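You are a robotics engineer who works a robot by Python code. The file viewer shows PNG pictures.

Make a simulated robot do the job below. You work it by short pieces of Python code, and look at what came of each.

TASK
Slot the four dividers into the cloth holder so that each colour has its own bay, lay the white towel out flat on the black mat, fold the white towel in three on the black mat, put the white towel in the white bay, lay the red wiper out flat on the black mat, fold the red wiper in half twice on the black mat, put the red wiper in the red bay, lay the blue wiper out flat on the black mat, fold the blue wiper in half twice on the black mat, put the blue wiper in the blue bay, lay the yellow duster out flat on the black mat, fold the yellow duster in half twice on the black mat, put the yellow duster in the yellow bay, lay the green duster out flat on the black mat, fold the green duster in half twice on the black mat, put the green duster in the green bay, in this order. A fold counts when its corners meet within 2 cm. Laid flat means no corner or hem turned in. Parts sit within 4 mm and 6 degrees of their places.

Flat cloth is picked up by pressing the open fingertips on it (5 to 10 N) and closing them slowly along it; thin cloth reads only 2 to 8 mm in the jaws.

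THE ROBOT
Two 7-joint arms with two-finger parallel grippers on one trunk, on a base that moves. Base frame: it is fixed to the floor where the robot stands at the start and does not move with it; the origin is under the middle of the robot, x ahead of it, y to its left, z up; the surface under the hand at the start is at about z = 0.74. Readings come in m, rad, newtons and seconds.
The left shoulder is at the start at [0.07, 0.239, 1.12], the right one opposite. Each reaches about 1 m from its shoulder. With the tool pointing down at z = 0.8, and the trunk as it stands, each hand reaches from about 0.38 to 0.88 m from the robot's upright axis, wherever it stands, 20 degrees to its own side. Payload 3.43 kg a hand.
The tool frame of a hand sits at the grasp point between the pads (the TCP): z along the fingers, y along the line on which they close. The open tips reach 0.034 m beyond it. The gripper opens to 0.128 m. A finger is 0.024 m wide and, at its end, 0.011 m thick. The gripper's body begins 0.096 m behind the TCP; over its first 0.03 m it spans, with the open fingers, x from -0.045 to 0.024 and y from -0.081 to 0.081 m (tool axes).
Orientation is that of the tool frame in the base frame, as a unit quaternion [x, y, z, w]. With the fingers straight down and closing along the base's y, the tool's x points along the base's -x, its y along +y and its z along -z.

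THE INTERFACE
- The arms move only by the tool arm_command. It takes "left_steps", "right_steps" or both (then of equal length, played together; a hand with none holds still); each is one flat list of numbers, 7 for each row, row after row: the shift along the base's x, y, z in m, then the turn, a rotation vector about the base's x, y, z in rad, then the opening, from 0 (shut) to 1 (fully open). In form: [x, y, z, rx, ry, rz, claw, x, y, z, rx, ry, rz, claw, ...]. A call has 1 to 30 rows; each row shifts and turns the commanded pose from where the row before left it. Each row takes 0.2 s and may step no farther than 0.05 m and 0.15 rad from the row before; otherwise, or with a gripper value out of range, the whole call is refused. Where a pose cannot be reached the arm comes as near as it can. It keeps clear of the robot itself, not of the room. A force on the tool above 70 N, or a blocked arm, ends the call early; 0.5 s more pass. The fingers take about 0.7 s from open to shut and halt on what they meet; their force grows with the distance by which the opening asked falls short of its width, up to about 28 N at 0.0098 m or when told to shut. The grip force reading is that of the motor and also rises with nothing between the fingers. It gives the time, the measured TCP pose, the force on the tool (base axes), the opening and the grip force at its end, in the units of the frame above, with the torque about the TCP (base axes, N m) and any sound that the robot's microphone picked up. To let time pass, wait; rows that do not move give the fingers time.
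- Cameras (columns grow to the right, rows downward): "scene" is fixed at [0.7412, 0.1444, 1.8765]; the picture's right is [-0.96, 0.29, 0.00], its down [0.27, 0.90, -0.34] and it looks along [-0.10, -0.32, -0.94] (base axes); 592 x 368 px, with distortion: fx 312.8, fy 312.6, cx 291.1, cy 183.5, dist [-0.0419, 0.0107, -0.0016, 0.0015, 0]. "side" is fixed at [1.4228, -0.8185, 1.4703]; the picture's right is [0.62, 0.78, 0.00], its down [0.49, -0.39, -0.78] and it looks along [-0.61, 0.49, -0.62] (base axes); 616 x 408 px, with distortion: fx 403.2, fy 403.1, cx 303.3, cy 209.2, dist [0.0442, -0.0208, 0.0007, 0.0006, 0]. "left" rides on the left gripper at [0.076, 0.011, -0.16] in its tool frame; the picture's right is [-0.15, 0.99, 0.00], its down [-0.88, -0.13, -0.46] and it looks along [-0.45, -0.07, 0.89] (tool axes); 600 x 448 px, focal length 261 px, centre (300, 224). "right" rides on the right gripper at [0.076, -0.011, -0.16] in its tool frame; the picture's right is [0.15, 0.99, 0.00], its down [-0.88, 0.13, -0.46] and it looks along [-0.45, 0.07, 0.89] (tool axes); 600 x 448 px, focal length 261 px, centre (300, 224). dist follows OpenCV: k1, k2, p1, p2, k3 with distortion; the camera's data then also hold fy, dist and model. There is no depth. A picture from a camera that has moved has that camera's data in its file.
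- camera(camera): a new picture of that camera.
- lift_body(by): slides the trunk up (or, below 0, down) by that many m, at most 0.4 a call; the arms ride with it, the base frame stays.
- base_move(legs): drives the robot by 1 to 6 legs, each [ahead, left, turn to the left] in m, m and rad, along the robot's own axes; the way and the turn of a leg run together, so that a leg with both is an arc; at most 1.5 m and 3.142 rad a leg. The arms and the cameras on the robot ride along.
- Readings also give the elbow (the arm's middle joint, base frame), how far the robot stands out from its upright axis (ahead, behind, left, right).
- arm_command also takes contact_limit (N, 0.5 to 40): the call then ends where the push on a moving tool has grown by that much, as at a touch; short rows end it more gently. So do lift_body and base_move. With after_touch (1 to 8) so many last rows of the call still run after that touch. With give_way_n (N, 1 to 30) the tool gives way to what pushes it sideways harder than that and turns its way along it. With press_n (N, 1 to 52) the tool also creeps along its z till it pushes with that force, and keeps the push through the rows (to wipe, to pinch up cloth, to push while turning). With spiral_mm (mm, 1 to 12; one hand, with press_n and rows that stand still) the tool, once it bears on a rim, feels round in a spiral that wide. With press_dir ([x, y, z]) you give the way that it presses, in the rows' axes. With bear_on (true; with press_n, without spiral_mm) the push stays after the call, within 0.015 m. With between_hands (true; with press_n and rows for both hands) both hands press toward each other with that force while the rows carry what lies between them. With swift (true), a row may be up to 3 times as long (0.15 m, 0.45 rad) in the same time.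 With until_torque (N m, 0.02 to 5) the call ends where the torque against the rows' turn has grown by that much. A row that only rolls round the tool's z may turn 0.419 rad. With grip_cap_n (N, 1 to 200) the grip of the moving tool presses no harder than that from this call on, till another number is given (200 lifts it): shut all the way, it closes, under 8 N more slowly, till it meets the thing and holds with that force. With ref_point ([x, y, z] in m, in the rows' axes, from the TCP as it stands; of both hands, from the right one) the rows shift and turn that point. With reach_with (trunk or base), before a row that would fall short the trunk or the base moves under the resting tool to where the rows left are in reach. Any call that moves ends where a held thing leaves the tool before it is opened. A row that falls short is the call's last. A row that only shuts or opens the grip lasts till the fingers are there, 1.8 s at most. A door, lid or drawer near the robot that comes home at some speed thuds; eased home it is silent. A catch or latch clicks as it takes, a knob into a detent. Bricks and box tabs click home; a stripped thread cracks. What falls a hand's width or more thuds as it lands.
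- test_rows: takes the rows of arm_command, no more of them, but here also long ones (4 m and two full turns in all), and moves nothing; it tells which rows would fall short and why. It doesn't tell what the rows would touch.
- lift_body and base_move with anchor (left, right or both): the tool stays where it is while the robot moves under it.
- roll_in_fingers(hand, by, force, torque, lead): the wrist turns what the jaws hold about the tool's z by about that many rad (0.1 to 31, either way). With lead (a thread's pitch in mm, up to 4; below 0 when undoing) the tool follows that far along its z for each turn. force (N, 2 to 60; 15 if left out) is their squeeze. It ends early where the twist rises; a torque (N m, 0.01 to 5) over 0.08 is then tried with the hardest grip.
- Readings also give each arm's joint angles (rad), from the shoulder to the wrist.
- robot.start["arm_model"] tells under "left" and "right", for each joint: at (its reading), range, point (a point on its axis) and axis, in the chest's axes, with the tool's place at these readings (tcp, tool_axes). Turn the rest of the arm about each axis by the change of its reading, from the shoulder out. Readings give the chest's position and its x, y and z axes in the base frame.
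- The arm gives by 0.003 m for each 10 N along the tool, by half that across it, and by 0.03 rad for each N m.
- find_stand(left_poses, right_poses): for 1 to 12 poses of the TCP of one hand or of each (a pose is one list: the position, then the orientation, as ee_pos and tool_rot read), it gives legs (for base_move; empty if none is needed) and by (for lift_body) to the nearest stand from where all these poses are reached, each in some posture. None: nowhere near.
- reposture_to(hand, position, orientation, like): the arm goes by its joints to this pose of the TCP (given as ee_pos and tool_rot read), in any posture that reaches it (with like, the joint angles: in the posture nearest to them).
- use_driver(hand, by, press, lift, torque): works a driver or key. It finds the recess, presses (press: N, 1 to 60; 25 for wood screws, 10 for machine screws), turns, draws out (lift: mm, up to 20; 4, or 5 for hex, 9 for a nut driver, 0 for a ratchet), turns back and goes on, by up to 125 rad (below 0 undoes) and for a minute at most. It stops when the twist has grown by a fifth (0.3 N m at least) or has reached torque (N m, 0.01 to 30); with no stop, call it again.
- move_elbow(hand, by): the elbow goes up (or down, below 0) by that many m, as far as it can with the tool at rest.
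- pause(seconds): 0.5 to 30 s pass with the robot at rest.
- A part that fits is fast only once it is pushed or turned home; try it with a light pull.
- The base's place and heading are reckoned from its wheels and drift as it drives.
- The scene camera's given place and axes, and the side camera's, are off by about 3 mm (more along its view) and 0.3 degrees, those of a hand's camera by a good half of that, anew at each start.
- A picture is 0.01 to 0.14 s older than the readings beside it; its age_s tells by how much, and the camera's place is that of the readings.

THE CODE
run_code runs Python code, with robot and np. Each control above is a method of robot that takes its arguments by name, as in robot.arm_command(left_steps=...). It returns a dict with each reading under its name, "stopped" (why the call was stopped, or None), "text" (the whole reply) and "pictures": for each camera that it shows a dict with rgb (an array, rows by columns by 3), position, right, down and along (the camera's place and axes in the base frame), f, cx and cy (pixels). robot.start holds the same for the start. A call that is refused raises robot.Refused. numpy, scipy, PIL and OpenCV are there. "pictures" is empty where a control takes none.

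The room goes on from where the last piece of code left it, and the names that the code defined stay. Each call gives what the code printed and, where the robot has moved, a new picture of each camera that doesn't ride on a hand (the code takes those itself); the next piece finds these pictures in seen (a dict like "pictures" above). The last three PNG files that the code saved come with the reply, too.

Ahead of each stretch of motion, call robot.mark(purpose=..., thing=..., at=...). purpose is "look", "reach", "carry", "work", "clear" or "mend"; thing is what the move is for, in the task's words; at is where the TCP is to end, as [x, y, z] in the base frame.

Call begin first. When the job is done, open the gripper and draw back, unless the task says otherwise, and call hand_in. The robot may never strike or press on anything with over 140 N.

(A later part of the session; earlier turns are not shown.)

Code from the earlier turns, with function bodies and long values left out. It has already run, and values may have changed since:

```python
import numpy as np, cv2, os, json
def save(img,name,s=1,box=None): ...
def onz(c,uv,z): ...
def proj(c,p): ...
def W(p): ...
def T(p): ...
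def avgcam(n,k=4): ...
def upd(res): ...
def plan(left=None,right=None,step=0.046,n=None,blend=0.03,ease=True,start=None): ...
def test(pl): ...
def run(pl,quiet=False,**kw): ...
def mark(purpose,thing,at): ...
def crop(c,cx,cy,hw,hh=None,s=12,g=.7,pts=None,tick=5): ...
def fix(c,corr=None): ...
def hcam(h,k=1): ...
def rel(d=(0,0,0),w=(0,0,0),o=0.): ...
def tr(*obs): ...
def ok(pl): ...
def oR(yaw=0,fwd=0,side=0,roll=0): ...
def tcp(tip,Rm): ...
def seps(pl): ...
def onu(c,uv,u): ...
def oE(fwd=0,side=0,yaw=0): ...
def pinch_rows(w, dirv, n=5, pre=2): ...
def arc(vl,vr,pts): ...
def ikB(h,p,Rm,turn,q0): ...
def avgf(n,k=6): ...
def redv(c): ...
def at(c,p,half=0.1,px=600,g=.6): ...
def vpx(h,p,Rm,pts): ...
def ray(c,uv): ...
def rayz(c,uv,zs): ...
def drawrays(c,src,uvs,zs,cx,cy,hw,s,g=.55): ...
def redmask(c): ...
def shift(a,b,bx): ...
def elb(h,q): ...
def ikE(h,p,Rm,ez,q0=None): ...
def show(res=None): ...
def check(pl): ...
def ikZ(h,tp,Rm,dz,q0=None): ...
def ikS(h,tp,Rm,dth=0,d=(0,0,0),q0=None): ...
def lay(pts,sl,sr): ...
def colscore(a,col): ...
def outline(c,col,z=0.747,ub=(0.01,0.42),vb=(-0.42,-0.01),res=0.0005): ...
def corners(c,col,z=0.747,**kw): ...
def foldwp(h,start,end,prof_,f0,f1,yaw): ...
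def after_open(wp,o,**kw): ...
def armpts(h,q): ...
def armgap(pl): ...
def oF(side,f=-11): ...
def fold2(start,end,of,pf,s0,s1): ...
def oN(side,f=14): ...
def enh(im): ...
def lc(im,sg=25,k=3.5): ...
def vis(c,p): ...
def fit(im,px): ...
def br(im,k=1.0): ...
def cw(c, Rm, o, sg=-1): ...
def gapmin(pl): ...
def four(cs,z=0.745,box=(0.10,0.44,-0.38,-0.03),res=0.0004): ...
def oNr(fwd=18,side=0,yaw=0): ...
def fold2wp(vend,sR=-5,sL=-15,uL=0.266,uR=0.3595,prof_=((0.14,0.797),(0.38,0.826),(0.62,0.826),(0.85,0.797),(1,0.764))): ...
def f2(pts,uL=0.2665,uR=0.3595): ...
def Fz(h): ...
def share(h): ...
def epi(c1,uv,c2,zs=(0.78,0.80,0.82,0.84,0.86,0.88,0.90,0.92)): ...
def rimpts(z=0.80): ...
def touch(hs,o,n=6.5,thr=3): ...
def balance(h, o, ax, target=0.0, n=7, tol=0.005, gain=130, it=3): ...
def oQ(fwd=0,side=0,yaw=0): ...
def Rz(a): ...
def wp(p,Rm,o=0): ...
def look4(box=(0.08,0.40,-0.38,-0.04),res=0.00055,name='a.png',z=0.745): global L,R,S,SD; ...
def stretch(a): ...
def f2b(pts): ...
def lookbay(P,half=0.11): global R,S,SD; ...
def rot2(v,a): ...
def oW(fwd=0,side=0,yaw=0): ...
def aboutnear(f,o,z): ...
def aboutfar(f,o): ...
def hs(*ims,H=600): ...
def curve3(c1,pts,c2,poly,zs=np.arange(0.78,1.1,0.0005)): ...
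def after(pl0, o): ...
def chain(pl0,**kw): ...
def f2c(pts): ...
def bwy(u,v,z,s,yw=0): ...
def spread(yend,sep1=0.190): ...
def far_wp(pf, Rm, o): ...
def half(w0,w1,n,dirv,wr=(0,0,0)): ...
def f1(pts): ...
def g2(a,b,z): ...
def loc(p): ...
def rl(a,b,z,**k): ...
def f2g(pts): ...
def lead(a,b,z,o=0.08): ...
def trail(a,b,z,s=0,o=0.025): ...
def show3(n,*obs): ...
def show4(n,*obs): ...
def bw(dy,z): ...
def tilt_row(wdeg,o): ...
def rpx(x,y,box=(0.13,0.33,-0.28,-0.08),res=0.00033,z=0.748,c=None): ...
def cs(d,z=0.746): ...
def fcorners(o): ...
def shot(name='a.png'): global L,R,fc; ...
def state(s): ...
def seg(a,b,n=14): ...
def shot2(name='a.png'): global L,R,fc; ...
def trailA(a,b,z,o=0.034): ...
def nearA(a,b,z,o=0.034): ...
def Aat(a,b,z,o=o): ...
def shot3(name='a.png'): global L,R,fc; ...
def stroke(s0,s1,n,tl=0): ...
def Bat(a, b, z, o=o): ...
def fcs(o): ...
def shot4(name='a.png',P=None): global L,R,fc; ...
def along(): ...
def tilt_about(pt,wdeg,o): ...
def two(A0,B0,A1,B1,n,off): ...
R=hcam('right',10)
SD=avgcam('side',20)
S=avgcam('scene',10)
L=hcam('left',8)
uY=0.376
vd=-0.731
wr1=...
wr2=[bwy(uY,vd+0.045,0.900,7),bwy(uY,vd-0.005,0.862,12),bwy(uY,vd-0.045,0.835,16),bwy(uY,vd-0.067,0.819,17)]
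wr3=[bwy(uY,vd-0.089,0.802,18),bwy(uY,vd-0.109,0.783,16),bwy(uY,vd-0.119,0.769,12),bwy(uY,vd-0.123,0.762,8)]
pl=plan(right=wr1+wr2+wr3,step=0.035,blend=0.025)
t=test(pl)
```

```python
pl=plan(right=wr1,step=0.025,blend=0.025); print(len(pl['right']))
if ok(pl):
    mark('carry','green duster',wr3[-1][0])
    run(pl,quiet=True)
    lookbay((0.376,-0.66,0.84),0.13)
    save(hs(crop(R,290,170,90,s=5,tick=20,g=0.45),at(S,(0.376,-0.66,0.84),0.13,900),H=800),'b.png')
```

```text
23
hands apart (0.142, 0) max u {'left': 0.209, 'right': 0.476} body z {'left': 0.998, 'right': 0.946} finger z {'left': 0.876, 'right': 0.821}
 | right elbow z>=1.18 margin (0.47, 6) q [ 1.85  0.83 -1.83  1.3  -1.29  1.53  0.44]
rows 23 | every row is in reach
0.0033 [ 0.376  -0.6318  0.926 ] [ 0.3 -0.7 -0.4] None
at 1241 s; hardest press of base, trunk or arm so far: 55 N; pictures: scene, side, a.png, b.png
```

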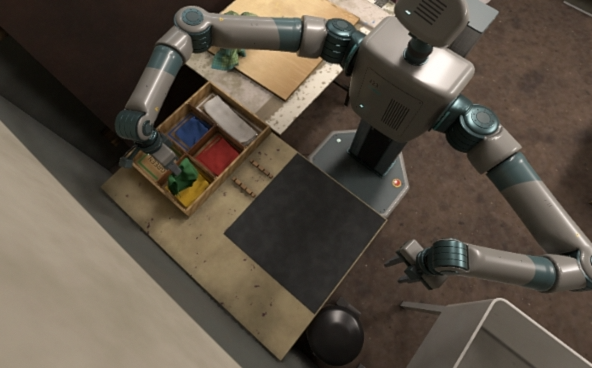

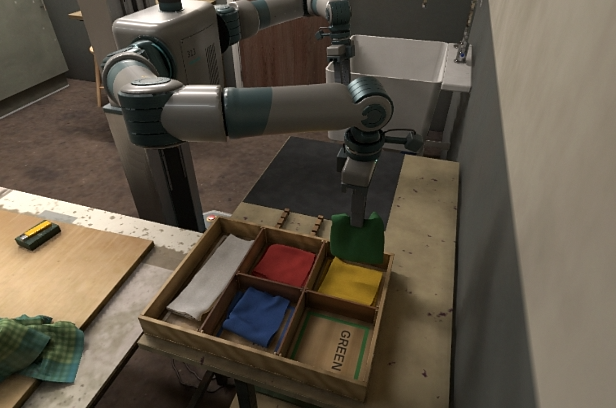

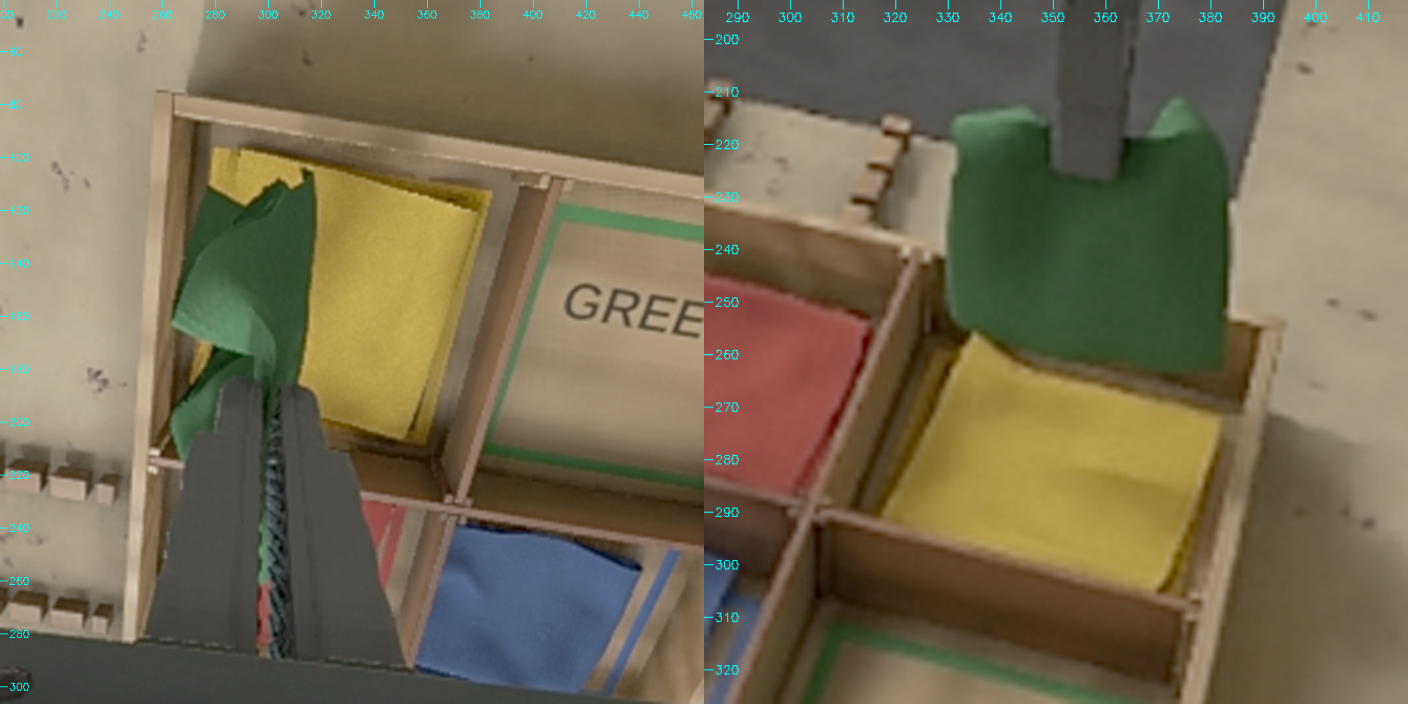

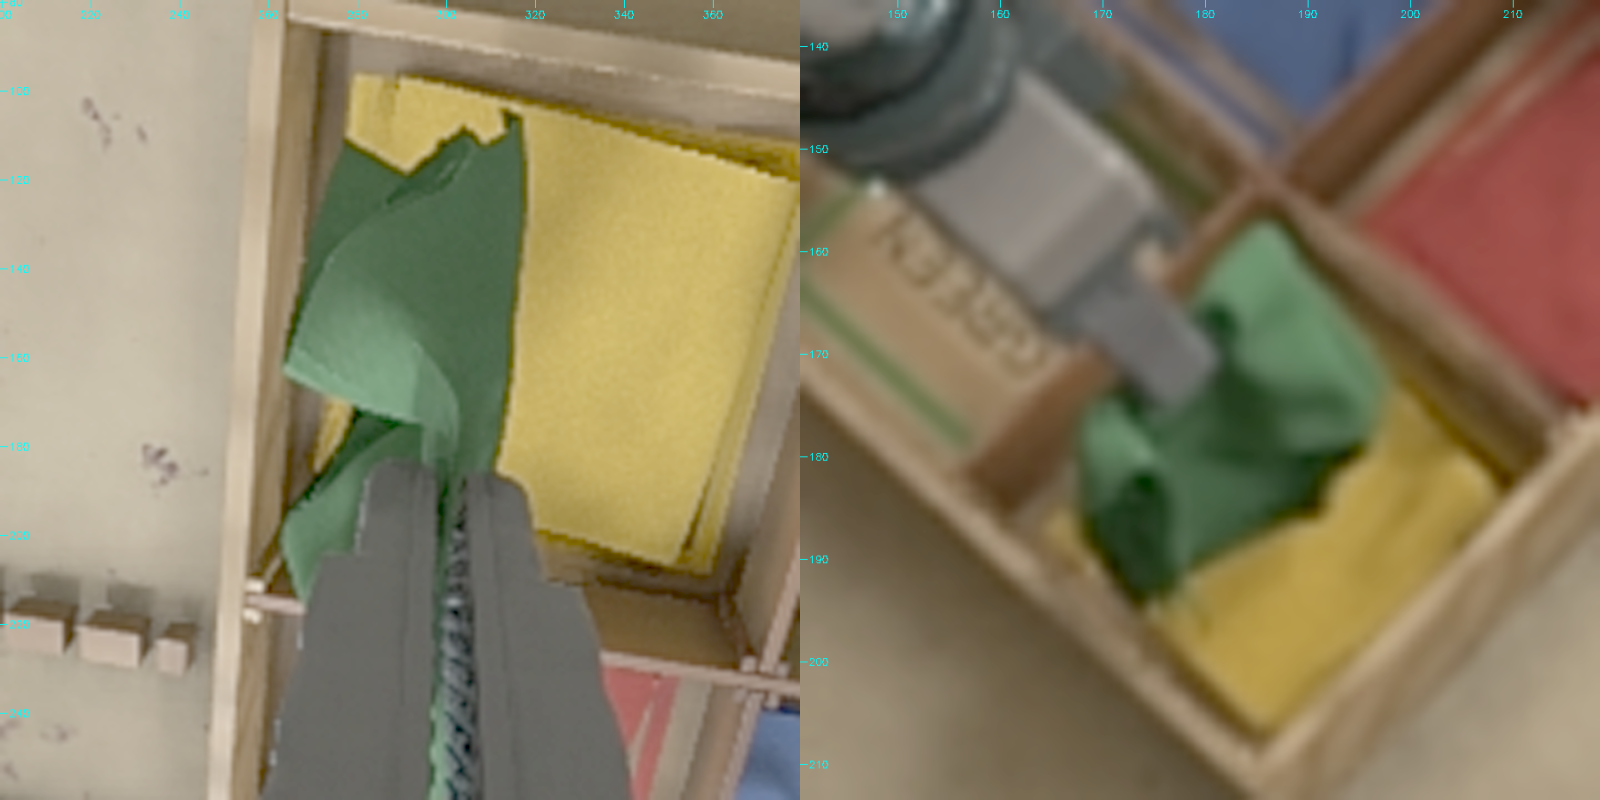

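```python
print(tr((R,(315.5,105)),(SD,(382.3,262.7))))
for z in (0.82,0.83,0.84): print(z,T(onz(fix(SD),np.array([[331.5,253.],[345,261.5]]),z)[0]).round(3),T(onz(fix(SD),np.array((345,261.5)),z)).round(3))
```

```text
(array([ 0.4399, -0.6296,  0.8247]), [1.15, 0.51])
0.82 [ 0.324 -0.631  0.82 ] [ 0.359 -0.647  0.82 ]
0.83 [ 0.326 -0.641  0.83 ] [ 0.361 -0.657  0.83 ]
0.84 [ 0.328 -0.651  0.84 ] [ 0.363 -0.667  0.84 ]
at 1241 s; hardest press of base, trunk or arm so far: 55 N; pictures: none, as the robot has not moved
```

```python
uY=0.373
wr2=[bwy(uY,vd+0.045,0.901,7),bwy(uY,vd-0.005,0.867,12),bwy(uY,vd-0.045,0.837,16),bwy(uY,vd-0.067,0.820,17)]
pl=plan(right=wr2,step=0.02,blend=0.025); print(len(pl['right']))
if ok(pl):
    run(pl,quiet=True)
    lookbay((0.376,-0.76,0.80),0.11)
    save(hs(crop(R,260,160,90,s=5,tick=20,g=0.5),at(S,(0.376,-0.76,0.80),0.13,900),H=800),'b.png')
```

```text
12
hands apart (0.605, 0) max u {'left': 0.209, 'right': 0.475} body z {'left': 0.998, 'right': 0.92} finger z {'left': 0.877, 'right': 0.816}
 | right elbow z>=1.11 margin (0.47, 6) q [ 1.59  0.89 -1.76  0.74 -1.14  1.52 -0.2 ]
rows 12 | every row is in reach
0.0033 [ 0.3744 -0.797   0.8218] [0.1 0.2 0. ] None
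at 1244 s; hardest press of base, trunk or arm so far: 55 N; pictures: scene, side, a.png, b.png
```

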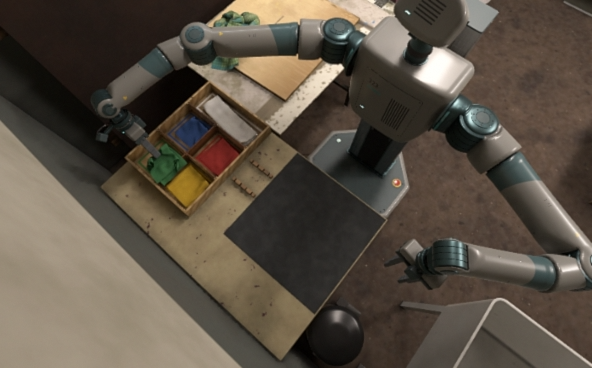

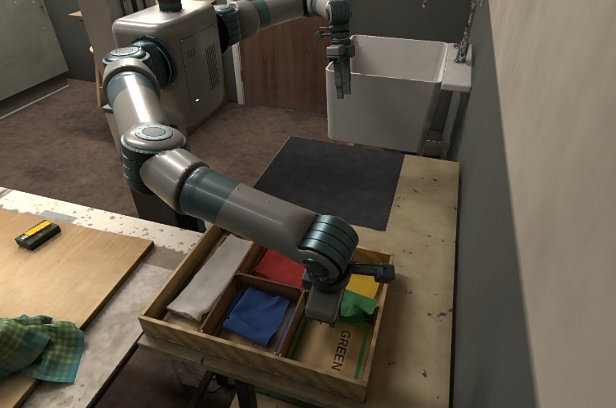

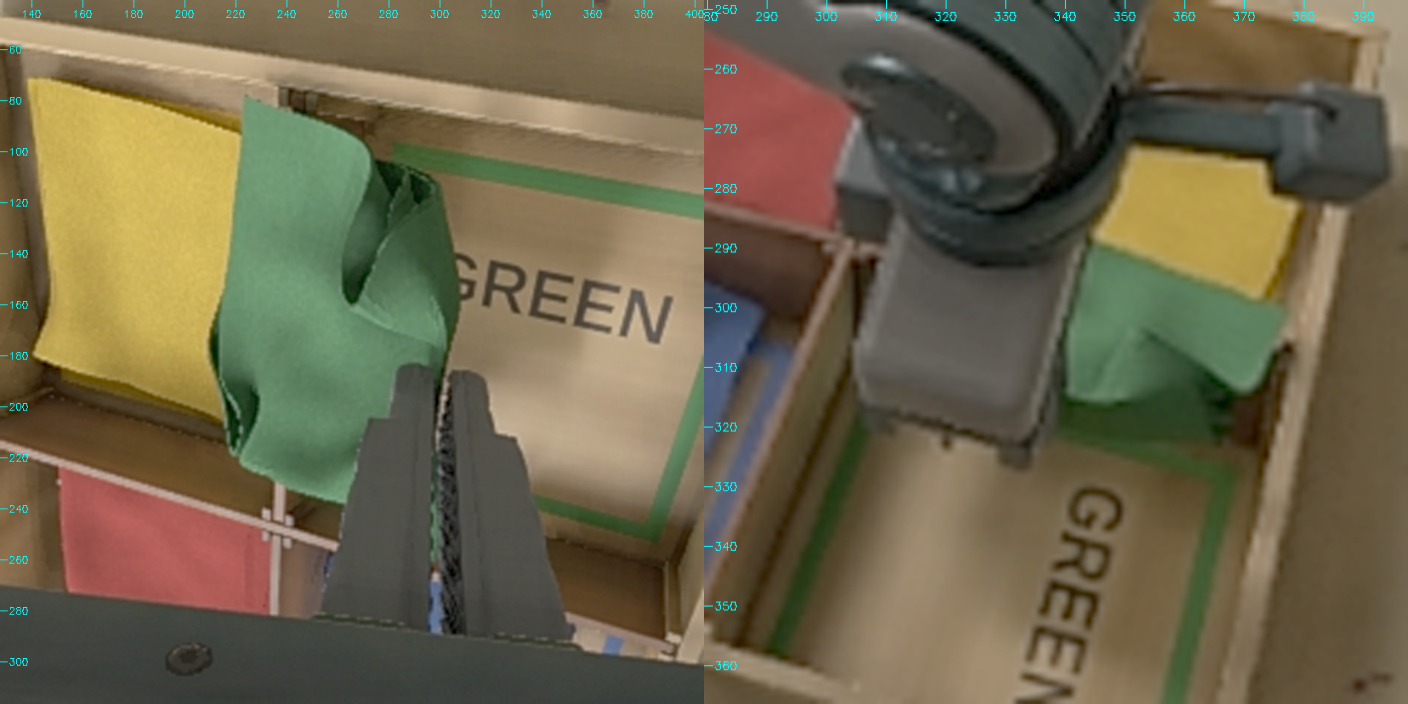

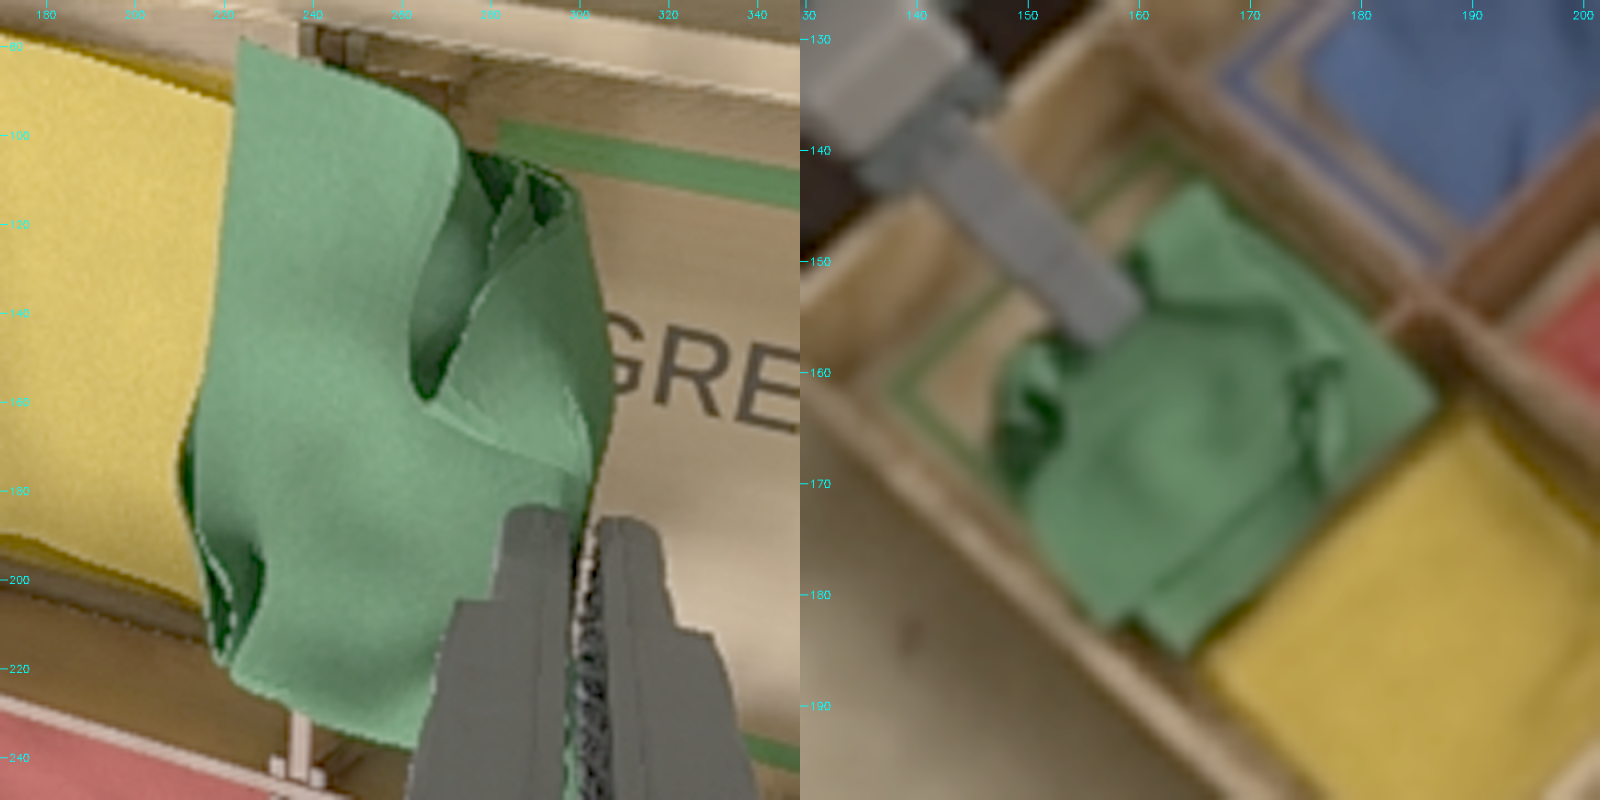

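```python
print('C4',tr((R,(223.3,78)),(S,(158,183))))
for z in (0.80,0.81,0.82): print(z,T(onz(fix(R),np.array((223.3,78.)),z)).round(4),T(onz(fix(R),np.array((221,222.)),z)).round(4),T(onz(fix(R),np.array((262,238.)),z)).round(4))
for uv in ((164,185.5),(187,163),(165.5,142.5)): print(uv,[T(onz(fix(S),np.array(uv,float),z)).round(4) for z in (0.805,0.82)])
print('far rim inner',T(onz(fix(R),np.array((237.5,75.)),0.80)).round(4),'long div',T(onz(fix(R),np.array((236,246.)),0.80)).round(4), T(onz(fix(S),np.array((184.5,153.5)),0.80)).round(4))
```

```text
C4 (array([ 0.4492, -0.7197,  0.8081]), [1.06, 0.2])
0.8 [ 0.4499 -0.7147  0.8   ] [ 0.32   -0.7149  0.8   ] [ 0.3156 -0.7609  0.8   ]
0.81 [ 0.4499 -0.7208  0.81  ] [ 0.3262 -0.721   0.81  ] [ 0.322  -0.7648  0.81  ]
0.82 [ 0.45   -0.7269  0.82  ] [ 0.3325 -0.7271  0.82  ] [ 0.3285 -0.7687  0.82  ]
(164, 185.5) [array([ 0.4407, -0.6971,  0.805 ]), array([ 0.4406, -0.6887,  0.82  ])]
(187, 163) [array([ 0.3238, -0.6972,  0.805 ]), array([ 0.3253, -0.6888,  0.82  ])]
(165.5, 142.5) [array([ 0.3181, -0.8244,  0.805 ]), array([ 0.3197, -0.8142,  0.82  ])]
far rim inner [ 0.4537 -0.7271  0.8   ] long div [ 0.2969 -0.733   0.8   ] [ 0.3022 -0.7362  0.8   ]
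at 1244 s; hardest press of base, trunk or arm so far: 55 N; pictures: none, as the robot has not moved
```

```python
uY=0.365
wr3=[bwy(0.367,vd-0.089,0.802,18),bwy(uY,vd-0.109,0.783,16),bwy(uY,vd-0.120,0.769,12),bwy(uY,vd-0.125,0.762,8)]
pl=plan(right=wr3,step=0.014,blend=0.02); print(len(pl['right']))
if ok(pl):
    run(pl,quiet=True)
    lookbay((0.376,-0.81,0.76),0.11)
    save(hs(crop(R,240,160,100,s=4,tick=20,g=0.5),at(S,(0.376,-0.81,0.77),0.11,900),H=800),'b.png')
```

```text
10
hands apart (0.796, 0) max u {'left': 0.209, 'right': 0.475} body z {'left': 0.999, 'right': 0.879} finger z {'left': 0.877, 'right': 0.76}
 | right elbow z>=1.08 margin (0.48, 6) q [ 1.53  0.88 -1.81  0.67 -1.23  1.41 -0.26]
rows 10 | every row is in reach
0.0033 [ 0.3653 -0.8556  0.7603] [-0.1  1.   1. ] None
at 1247 s; hardest press of base, trunk or arm so far: 55 N; pictures: scene, side, a.png, b.png
```

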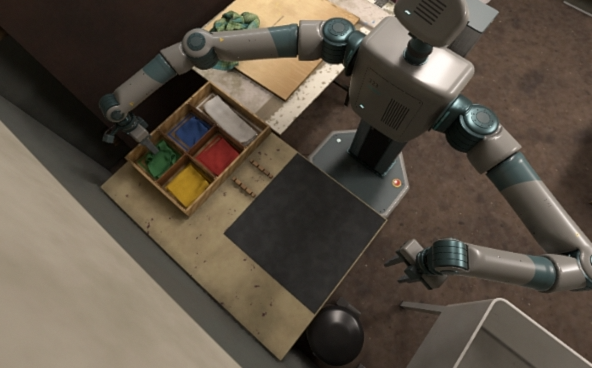

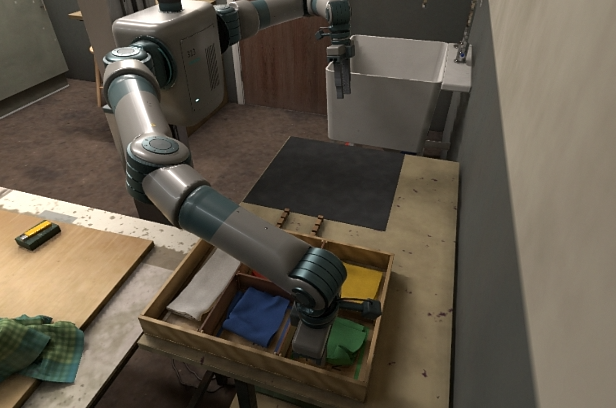

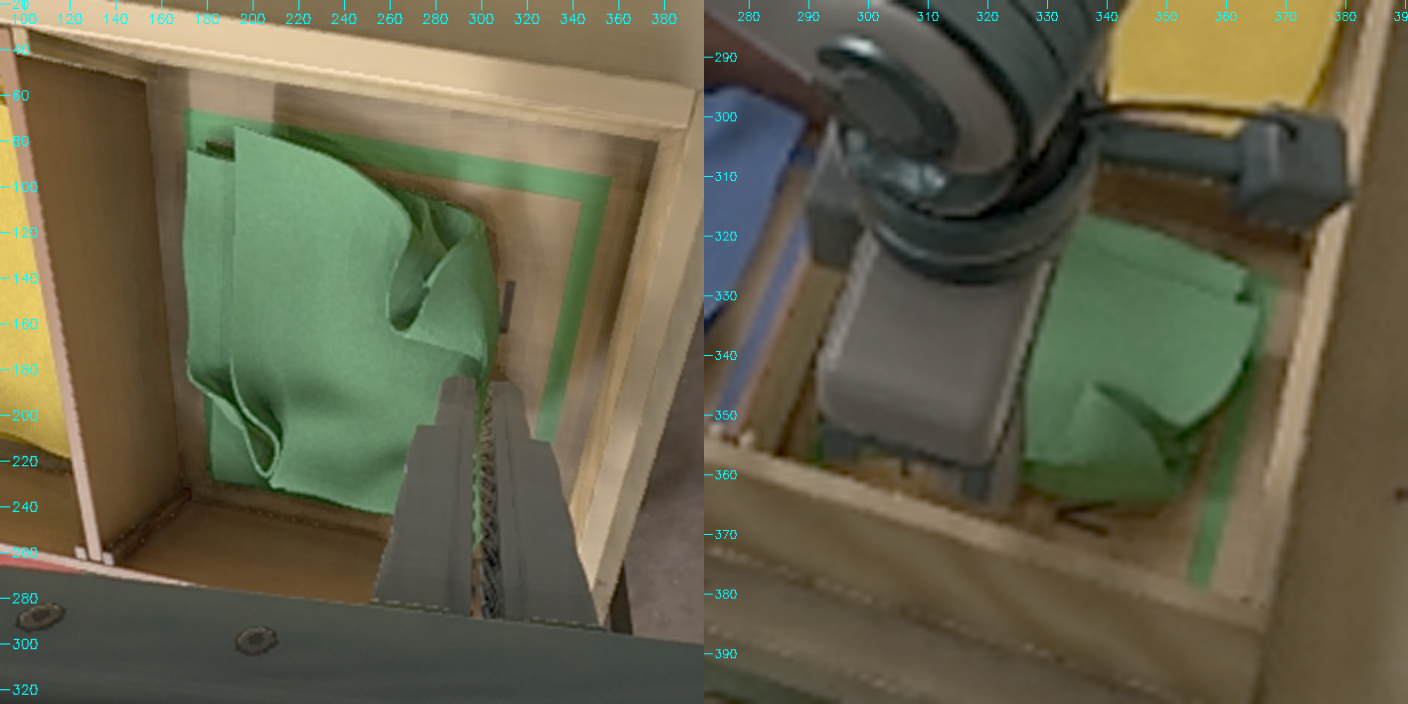

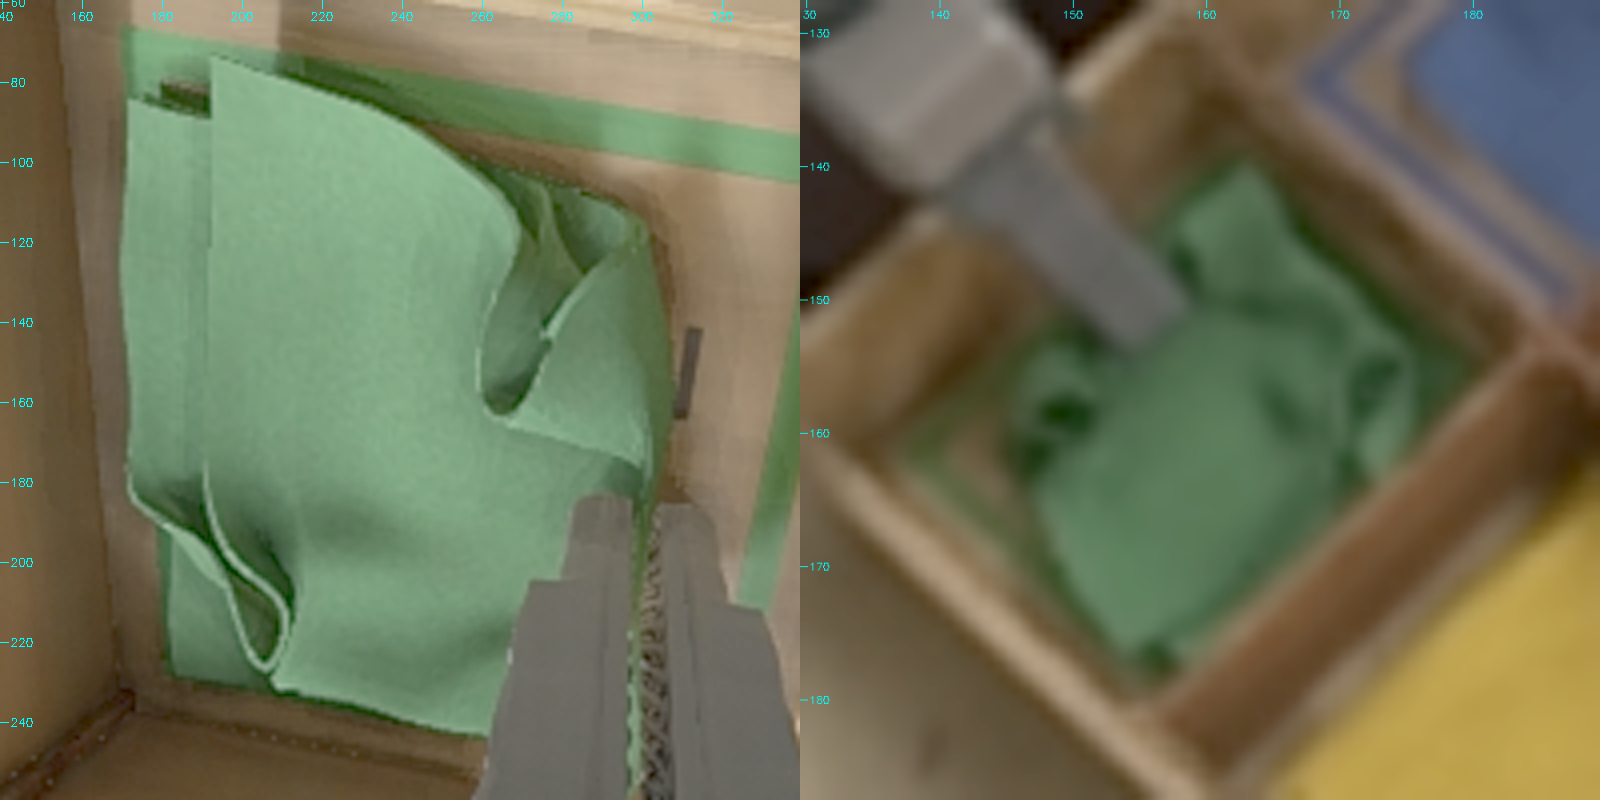

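```python
mark('clear','green duster',tcp((0.366,-0.845,0.82),oR(0,0,4)))
run({'right':[rel((0,0.000,0.0005),o=0.012),rel((0,0.001,0.001),o=0.026),rel(o=0.026)]},quiet=True)
lookbay((0.376,-0.81,0.76),0.11)
save(hs(crop(R,250,160,100,s=4,tick=20,g=0.5),at(S,(0.376,-0.81,0.77),0.11,900),H=800),'b.png')
```

```text
0.0261 [ 0.3646 -0.8556  0.7624] [ 0.6 -0.4  0.1] None
at 1248 s; hardest press of base, trunk or arm so far: 55 N; pictures: scene, side, a.png, b.png
```

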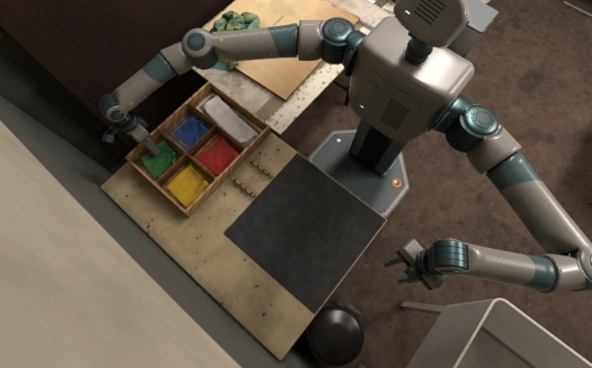

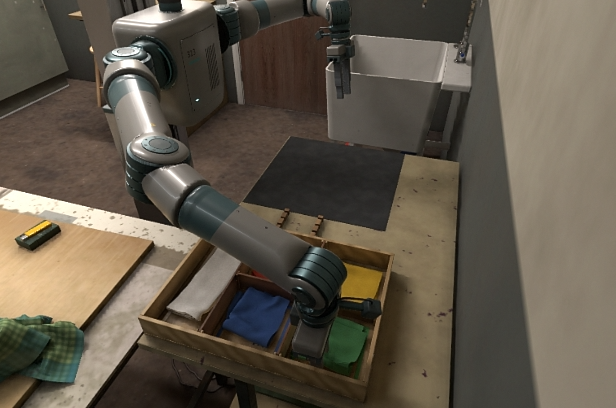

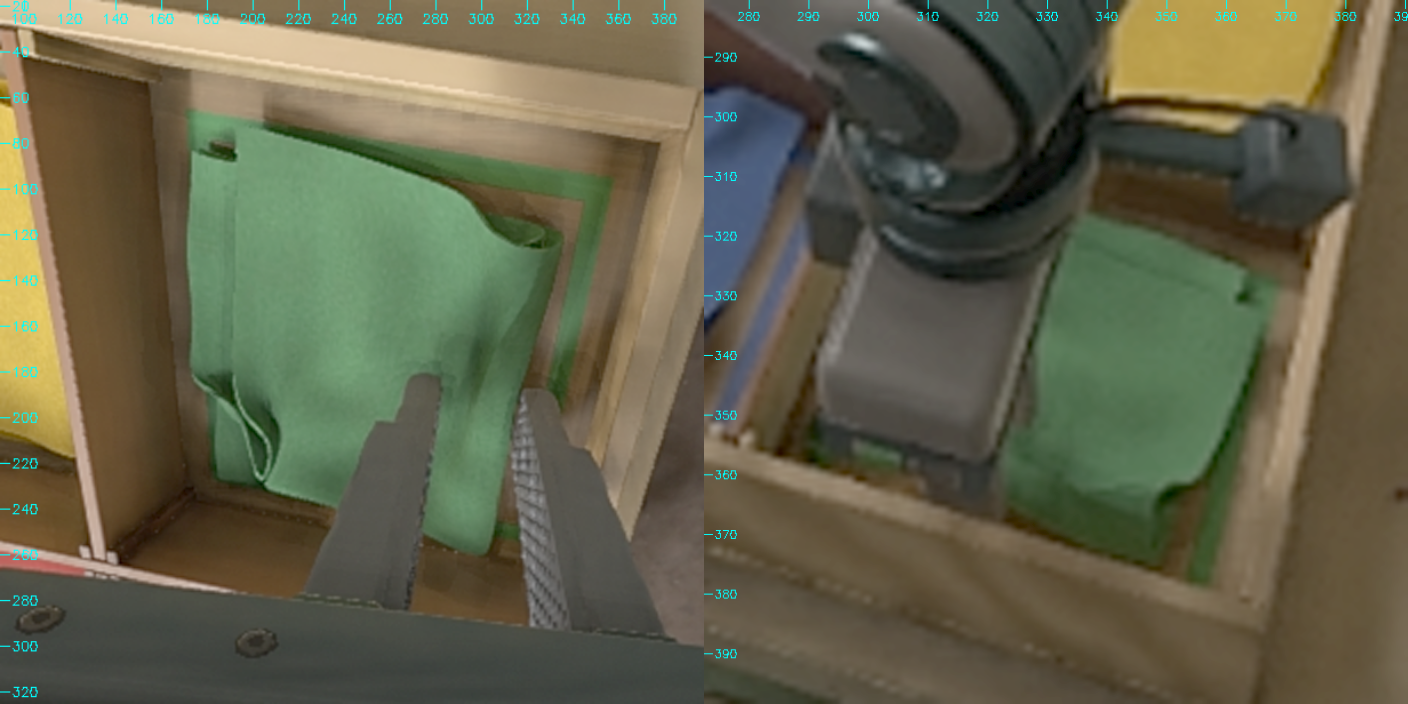

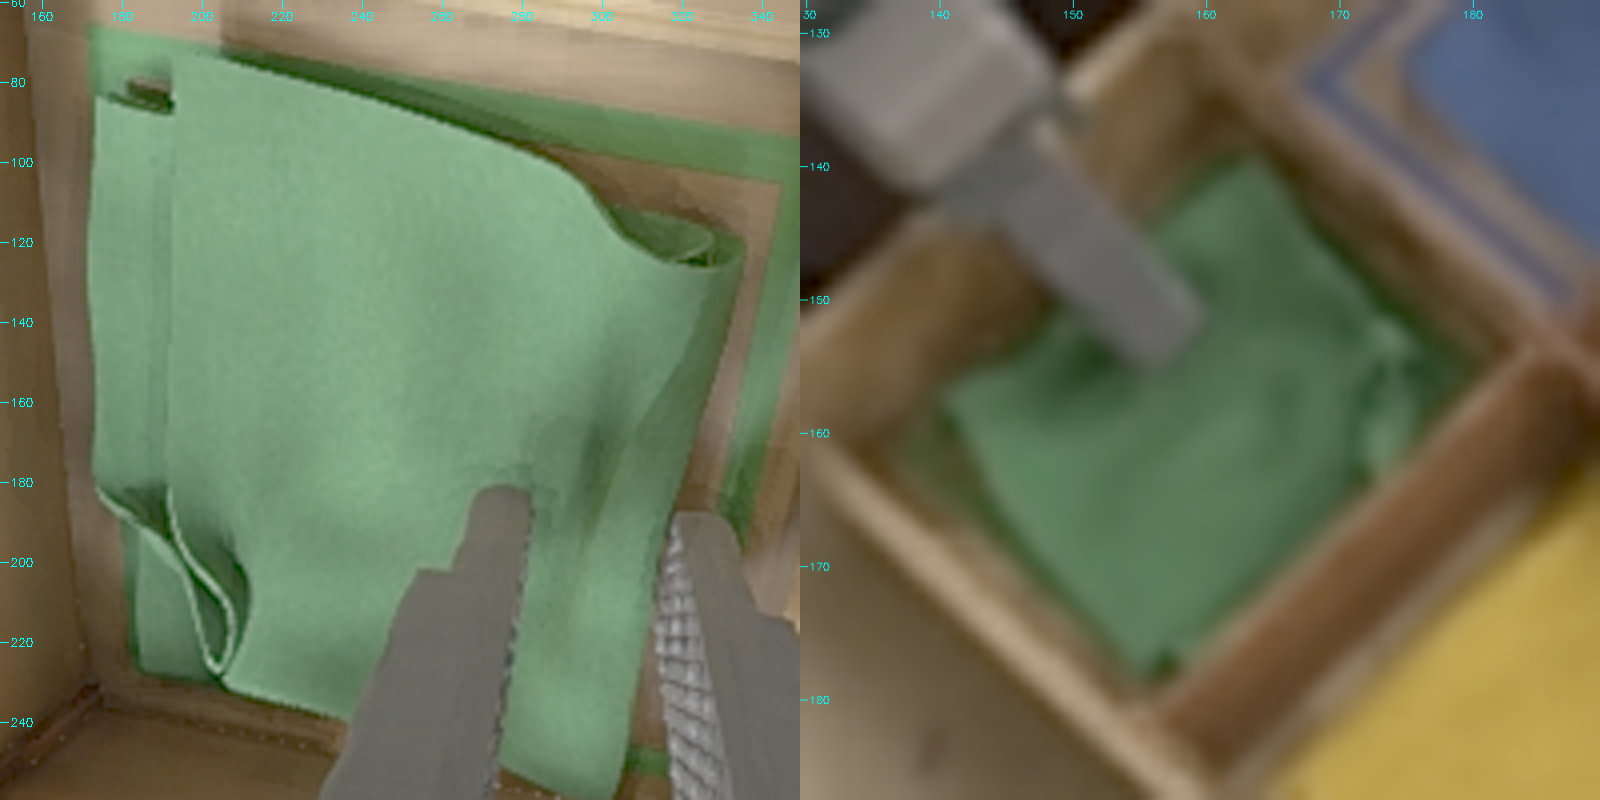

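```python
R1=hcam('right',6)
for nm,uv,z in (('C4',(192.5,72.5),0.759),('C3',(173.3,83.5),0.755),('bot',(182,197),0.752),('botc',(184.3,226),0.752),('K',(173.5,181),0.757),('topc',(204,227),0.765),('loop',(335.5,122),0.758)):
    print(nm,T(onz(fix(R1),np.array(uv,float),z)).round(4))
wr=[wp((0.365,-0.852,0.785),oR(0,0,7),0.028),wp((0.372,-0.825,0.812),oR(0,0,3),0.032),wp((0.385,-0.785,0.815),oR(0,-4,-3),0.036)]
pl=plan(right=wr,step=0.018,blend=0.015)
if ok(pl):
    mark('clear','green duster',wr[-1][0]); run(pl,quiet=True); upd(robot.pause(seconds=0.5))
    lookbay((0.376,-0.80,0.76),0.11); R=hcam('right',6)
    save(hs(at(R,(0.425,-0.765,0.755),0.04,900,g=0.5),at(S,(0.376,-0.81,0.77),0.11,900),H=800),'b.png')
```

```text
C4 [ 0.4396 -0.7691  0.759 ]
C3 [ 0.4305 -0.7521  0.755 ]
bot [ 0.3406 -0.7517  0.752 ]
botc [ 0.3112 -0.7522  0.752 ]
K [ 0.3563 -0.7479  0.757 ]
topc [ 0.3226 -0.778   0.765 ]
loop [ 0.4241 -0.8723  0.758 ]
hands apart (0.737, 8) max u {'left': 0.209, 'right': 0.501} body z {'left': 0.999, 'right': 0.879} finger z {'left': 0.877, 'right': 0.758}
 | right elbow z>=1.09 margin (0.52, 6) q [ 1.68  0.82 -1.9   0.94 -1.41  1.49  0.09]
rows 8 | every row is in reach
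0.0362 [ 0.3855 -0.7836  0.8165] [0.3 1.1 0.8] None
at 1250 s; hardest press of base, trunk or arm so far: 55 N; pictures: scene, side, a.png, b.png
```

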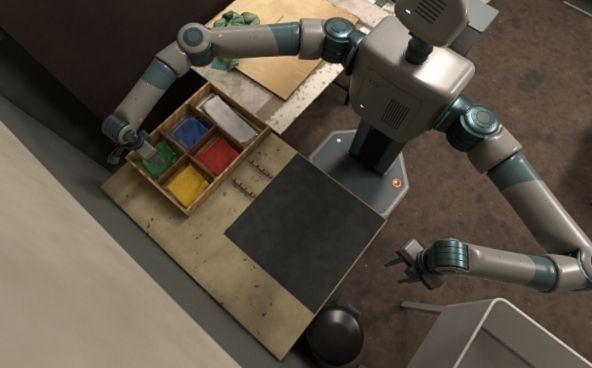

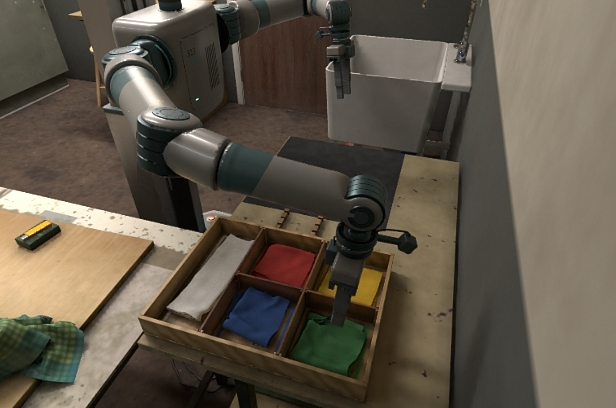

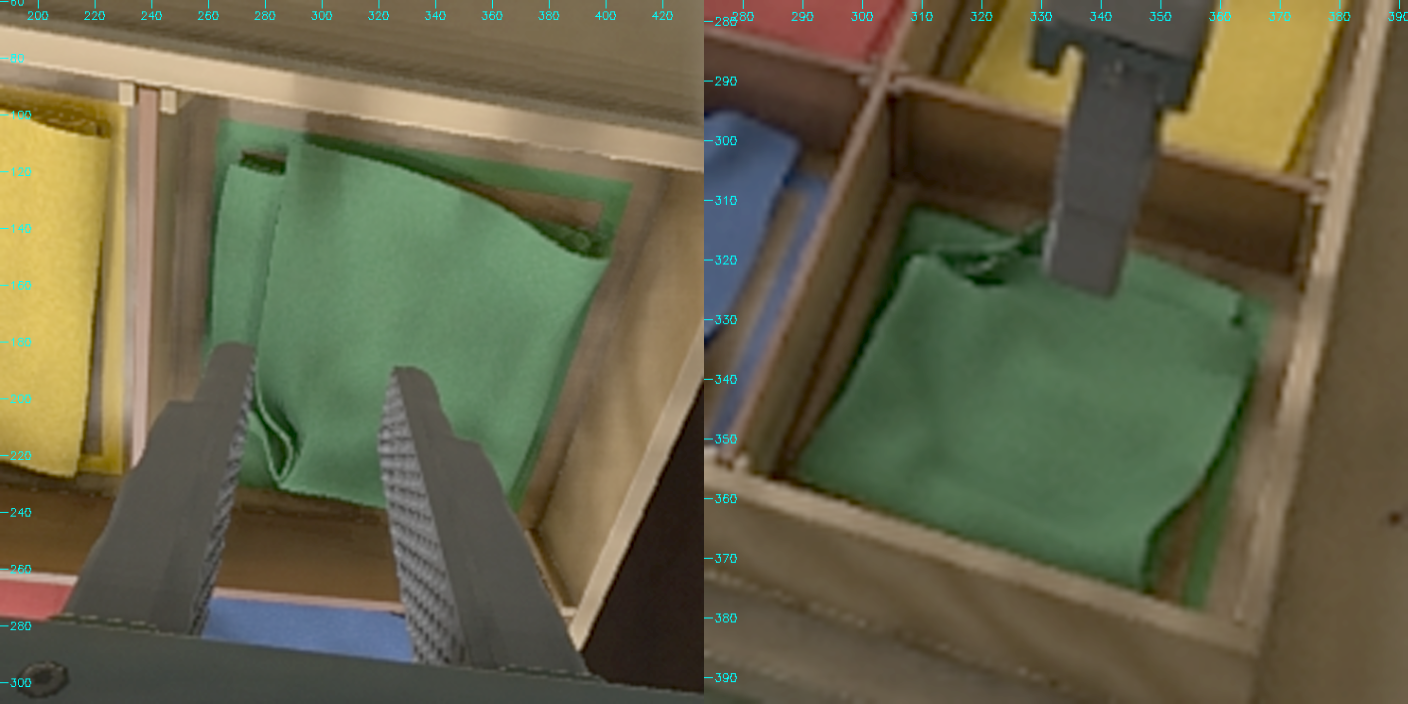

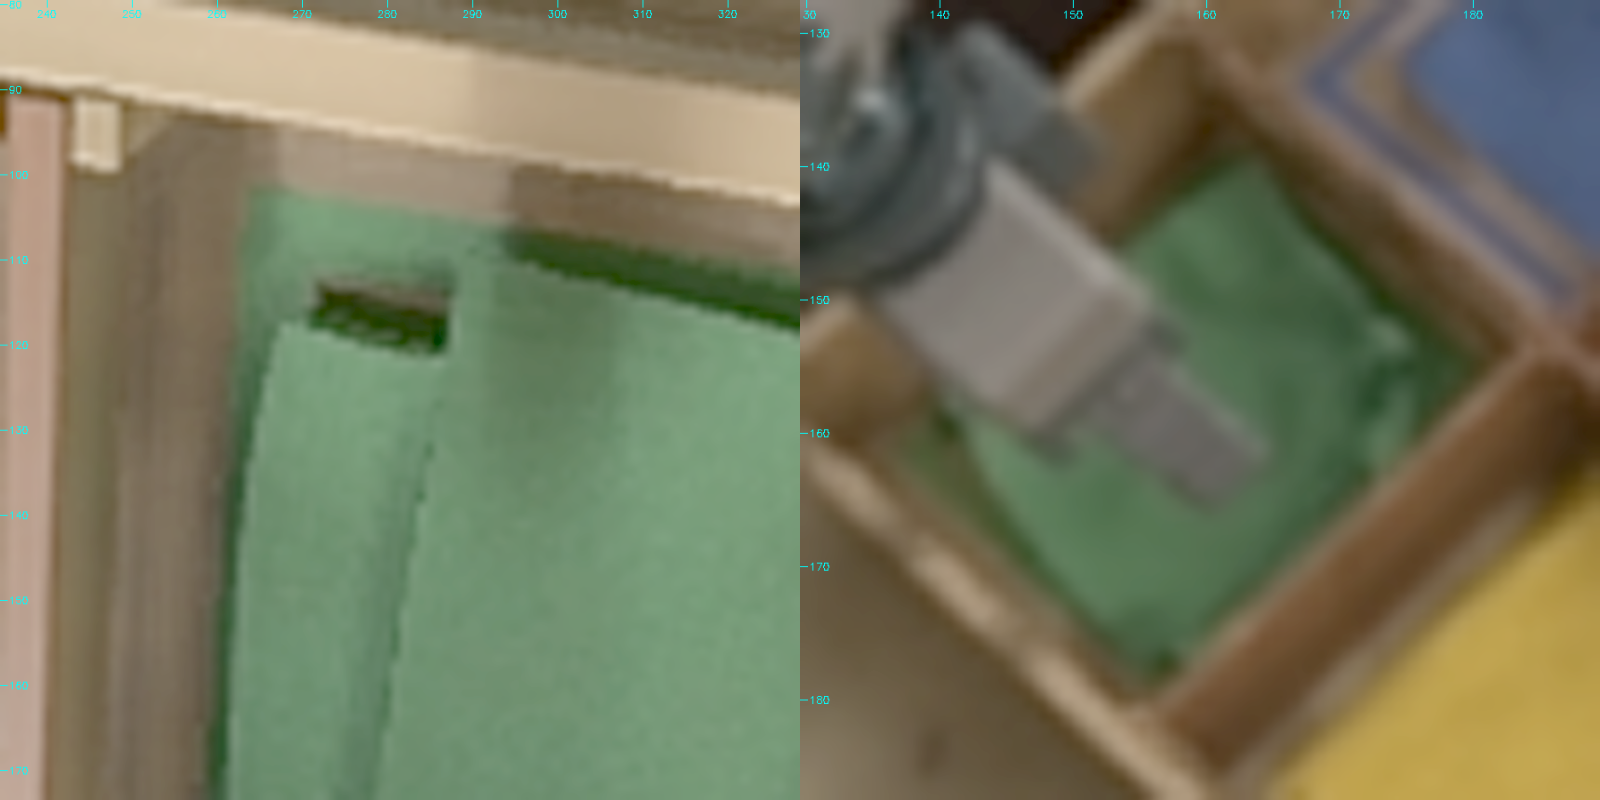

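```python
R=hcam('right',12); R2=R
save(hs(crop(R,280,116,16,s=28,g=0.35),crop(R1,184,82,16,s=28,g=0.35),H=896),'a.png')
save(hs(crop(R,390,146,18,s=24,g=0.4),crop(R,280,215,26,s=17,g=0.45),H=864),'b.png')
print(T(fix(R)['position']))
c4=tr((R,(288.5,108.7)),(R1,(192.5,72.5))); c3=tr((R,(267.3,117.3)),(R1,(173.3,83.5))); print(c4,c3,np.linalg.norm(c4[0]-c3[0]))
```

```text
[ 0.4749 -0.7625  1.0041]
(array([ 0.4407, -0.7683,  0.7569]), [1.43, 1.81]) (array([ 0.4308, -0.7505,  0.7522]), [0.58, 0.72]) 0.02090310981648427
at 1250 s; hardest press of base, trunk or arm so far: 55 N; pictures: a.png, b.png
```

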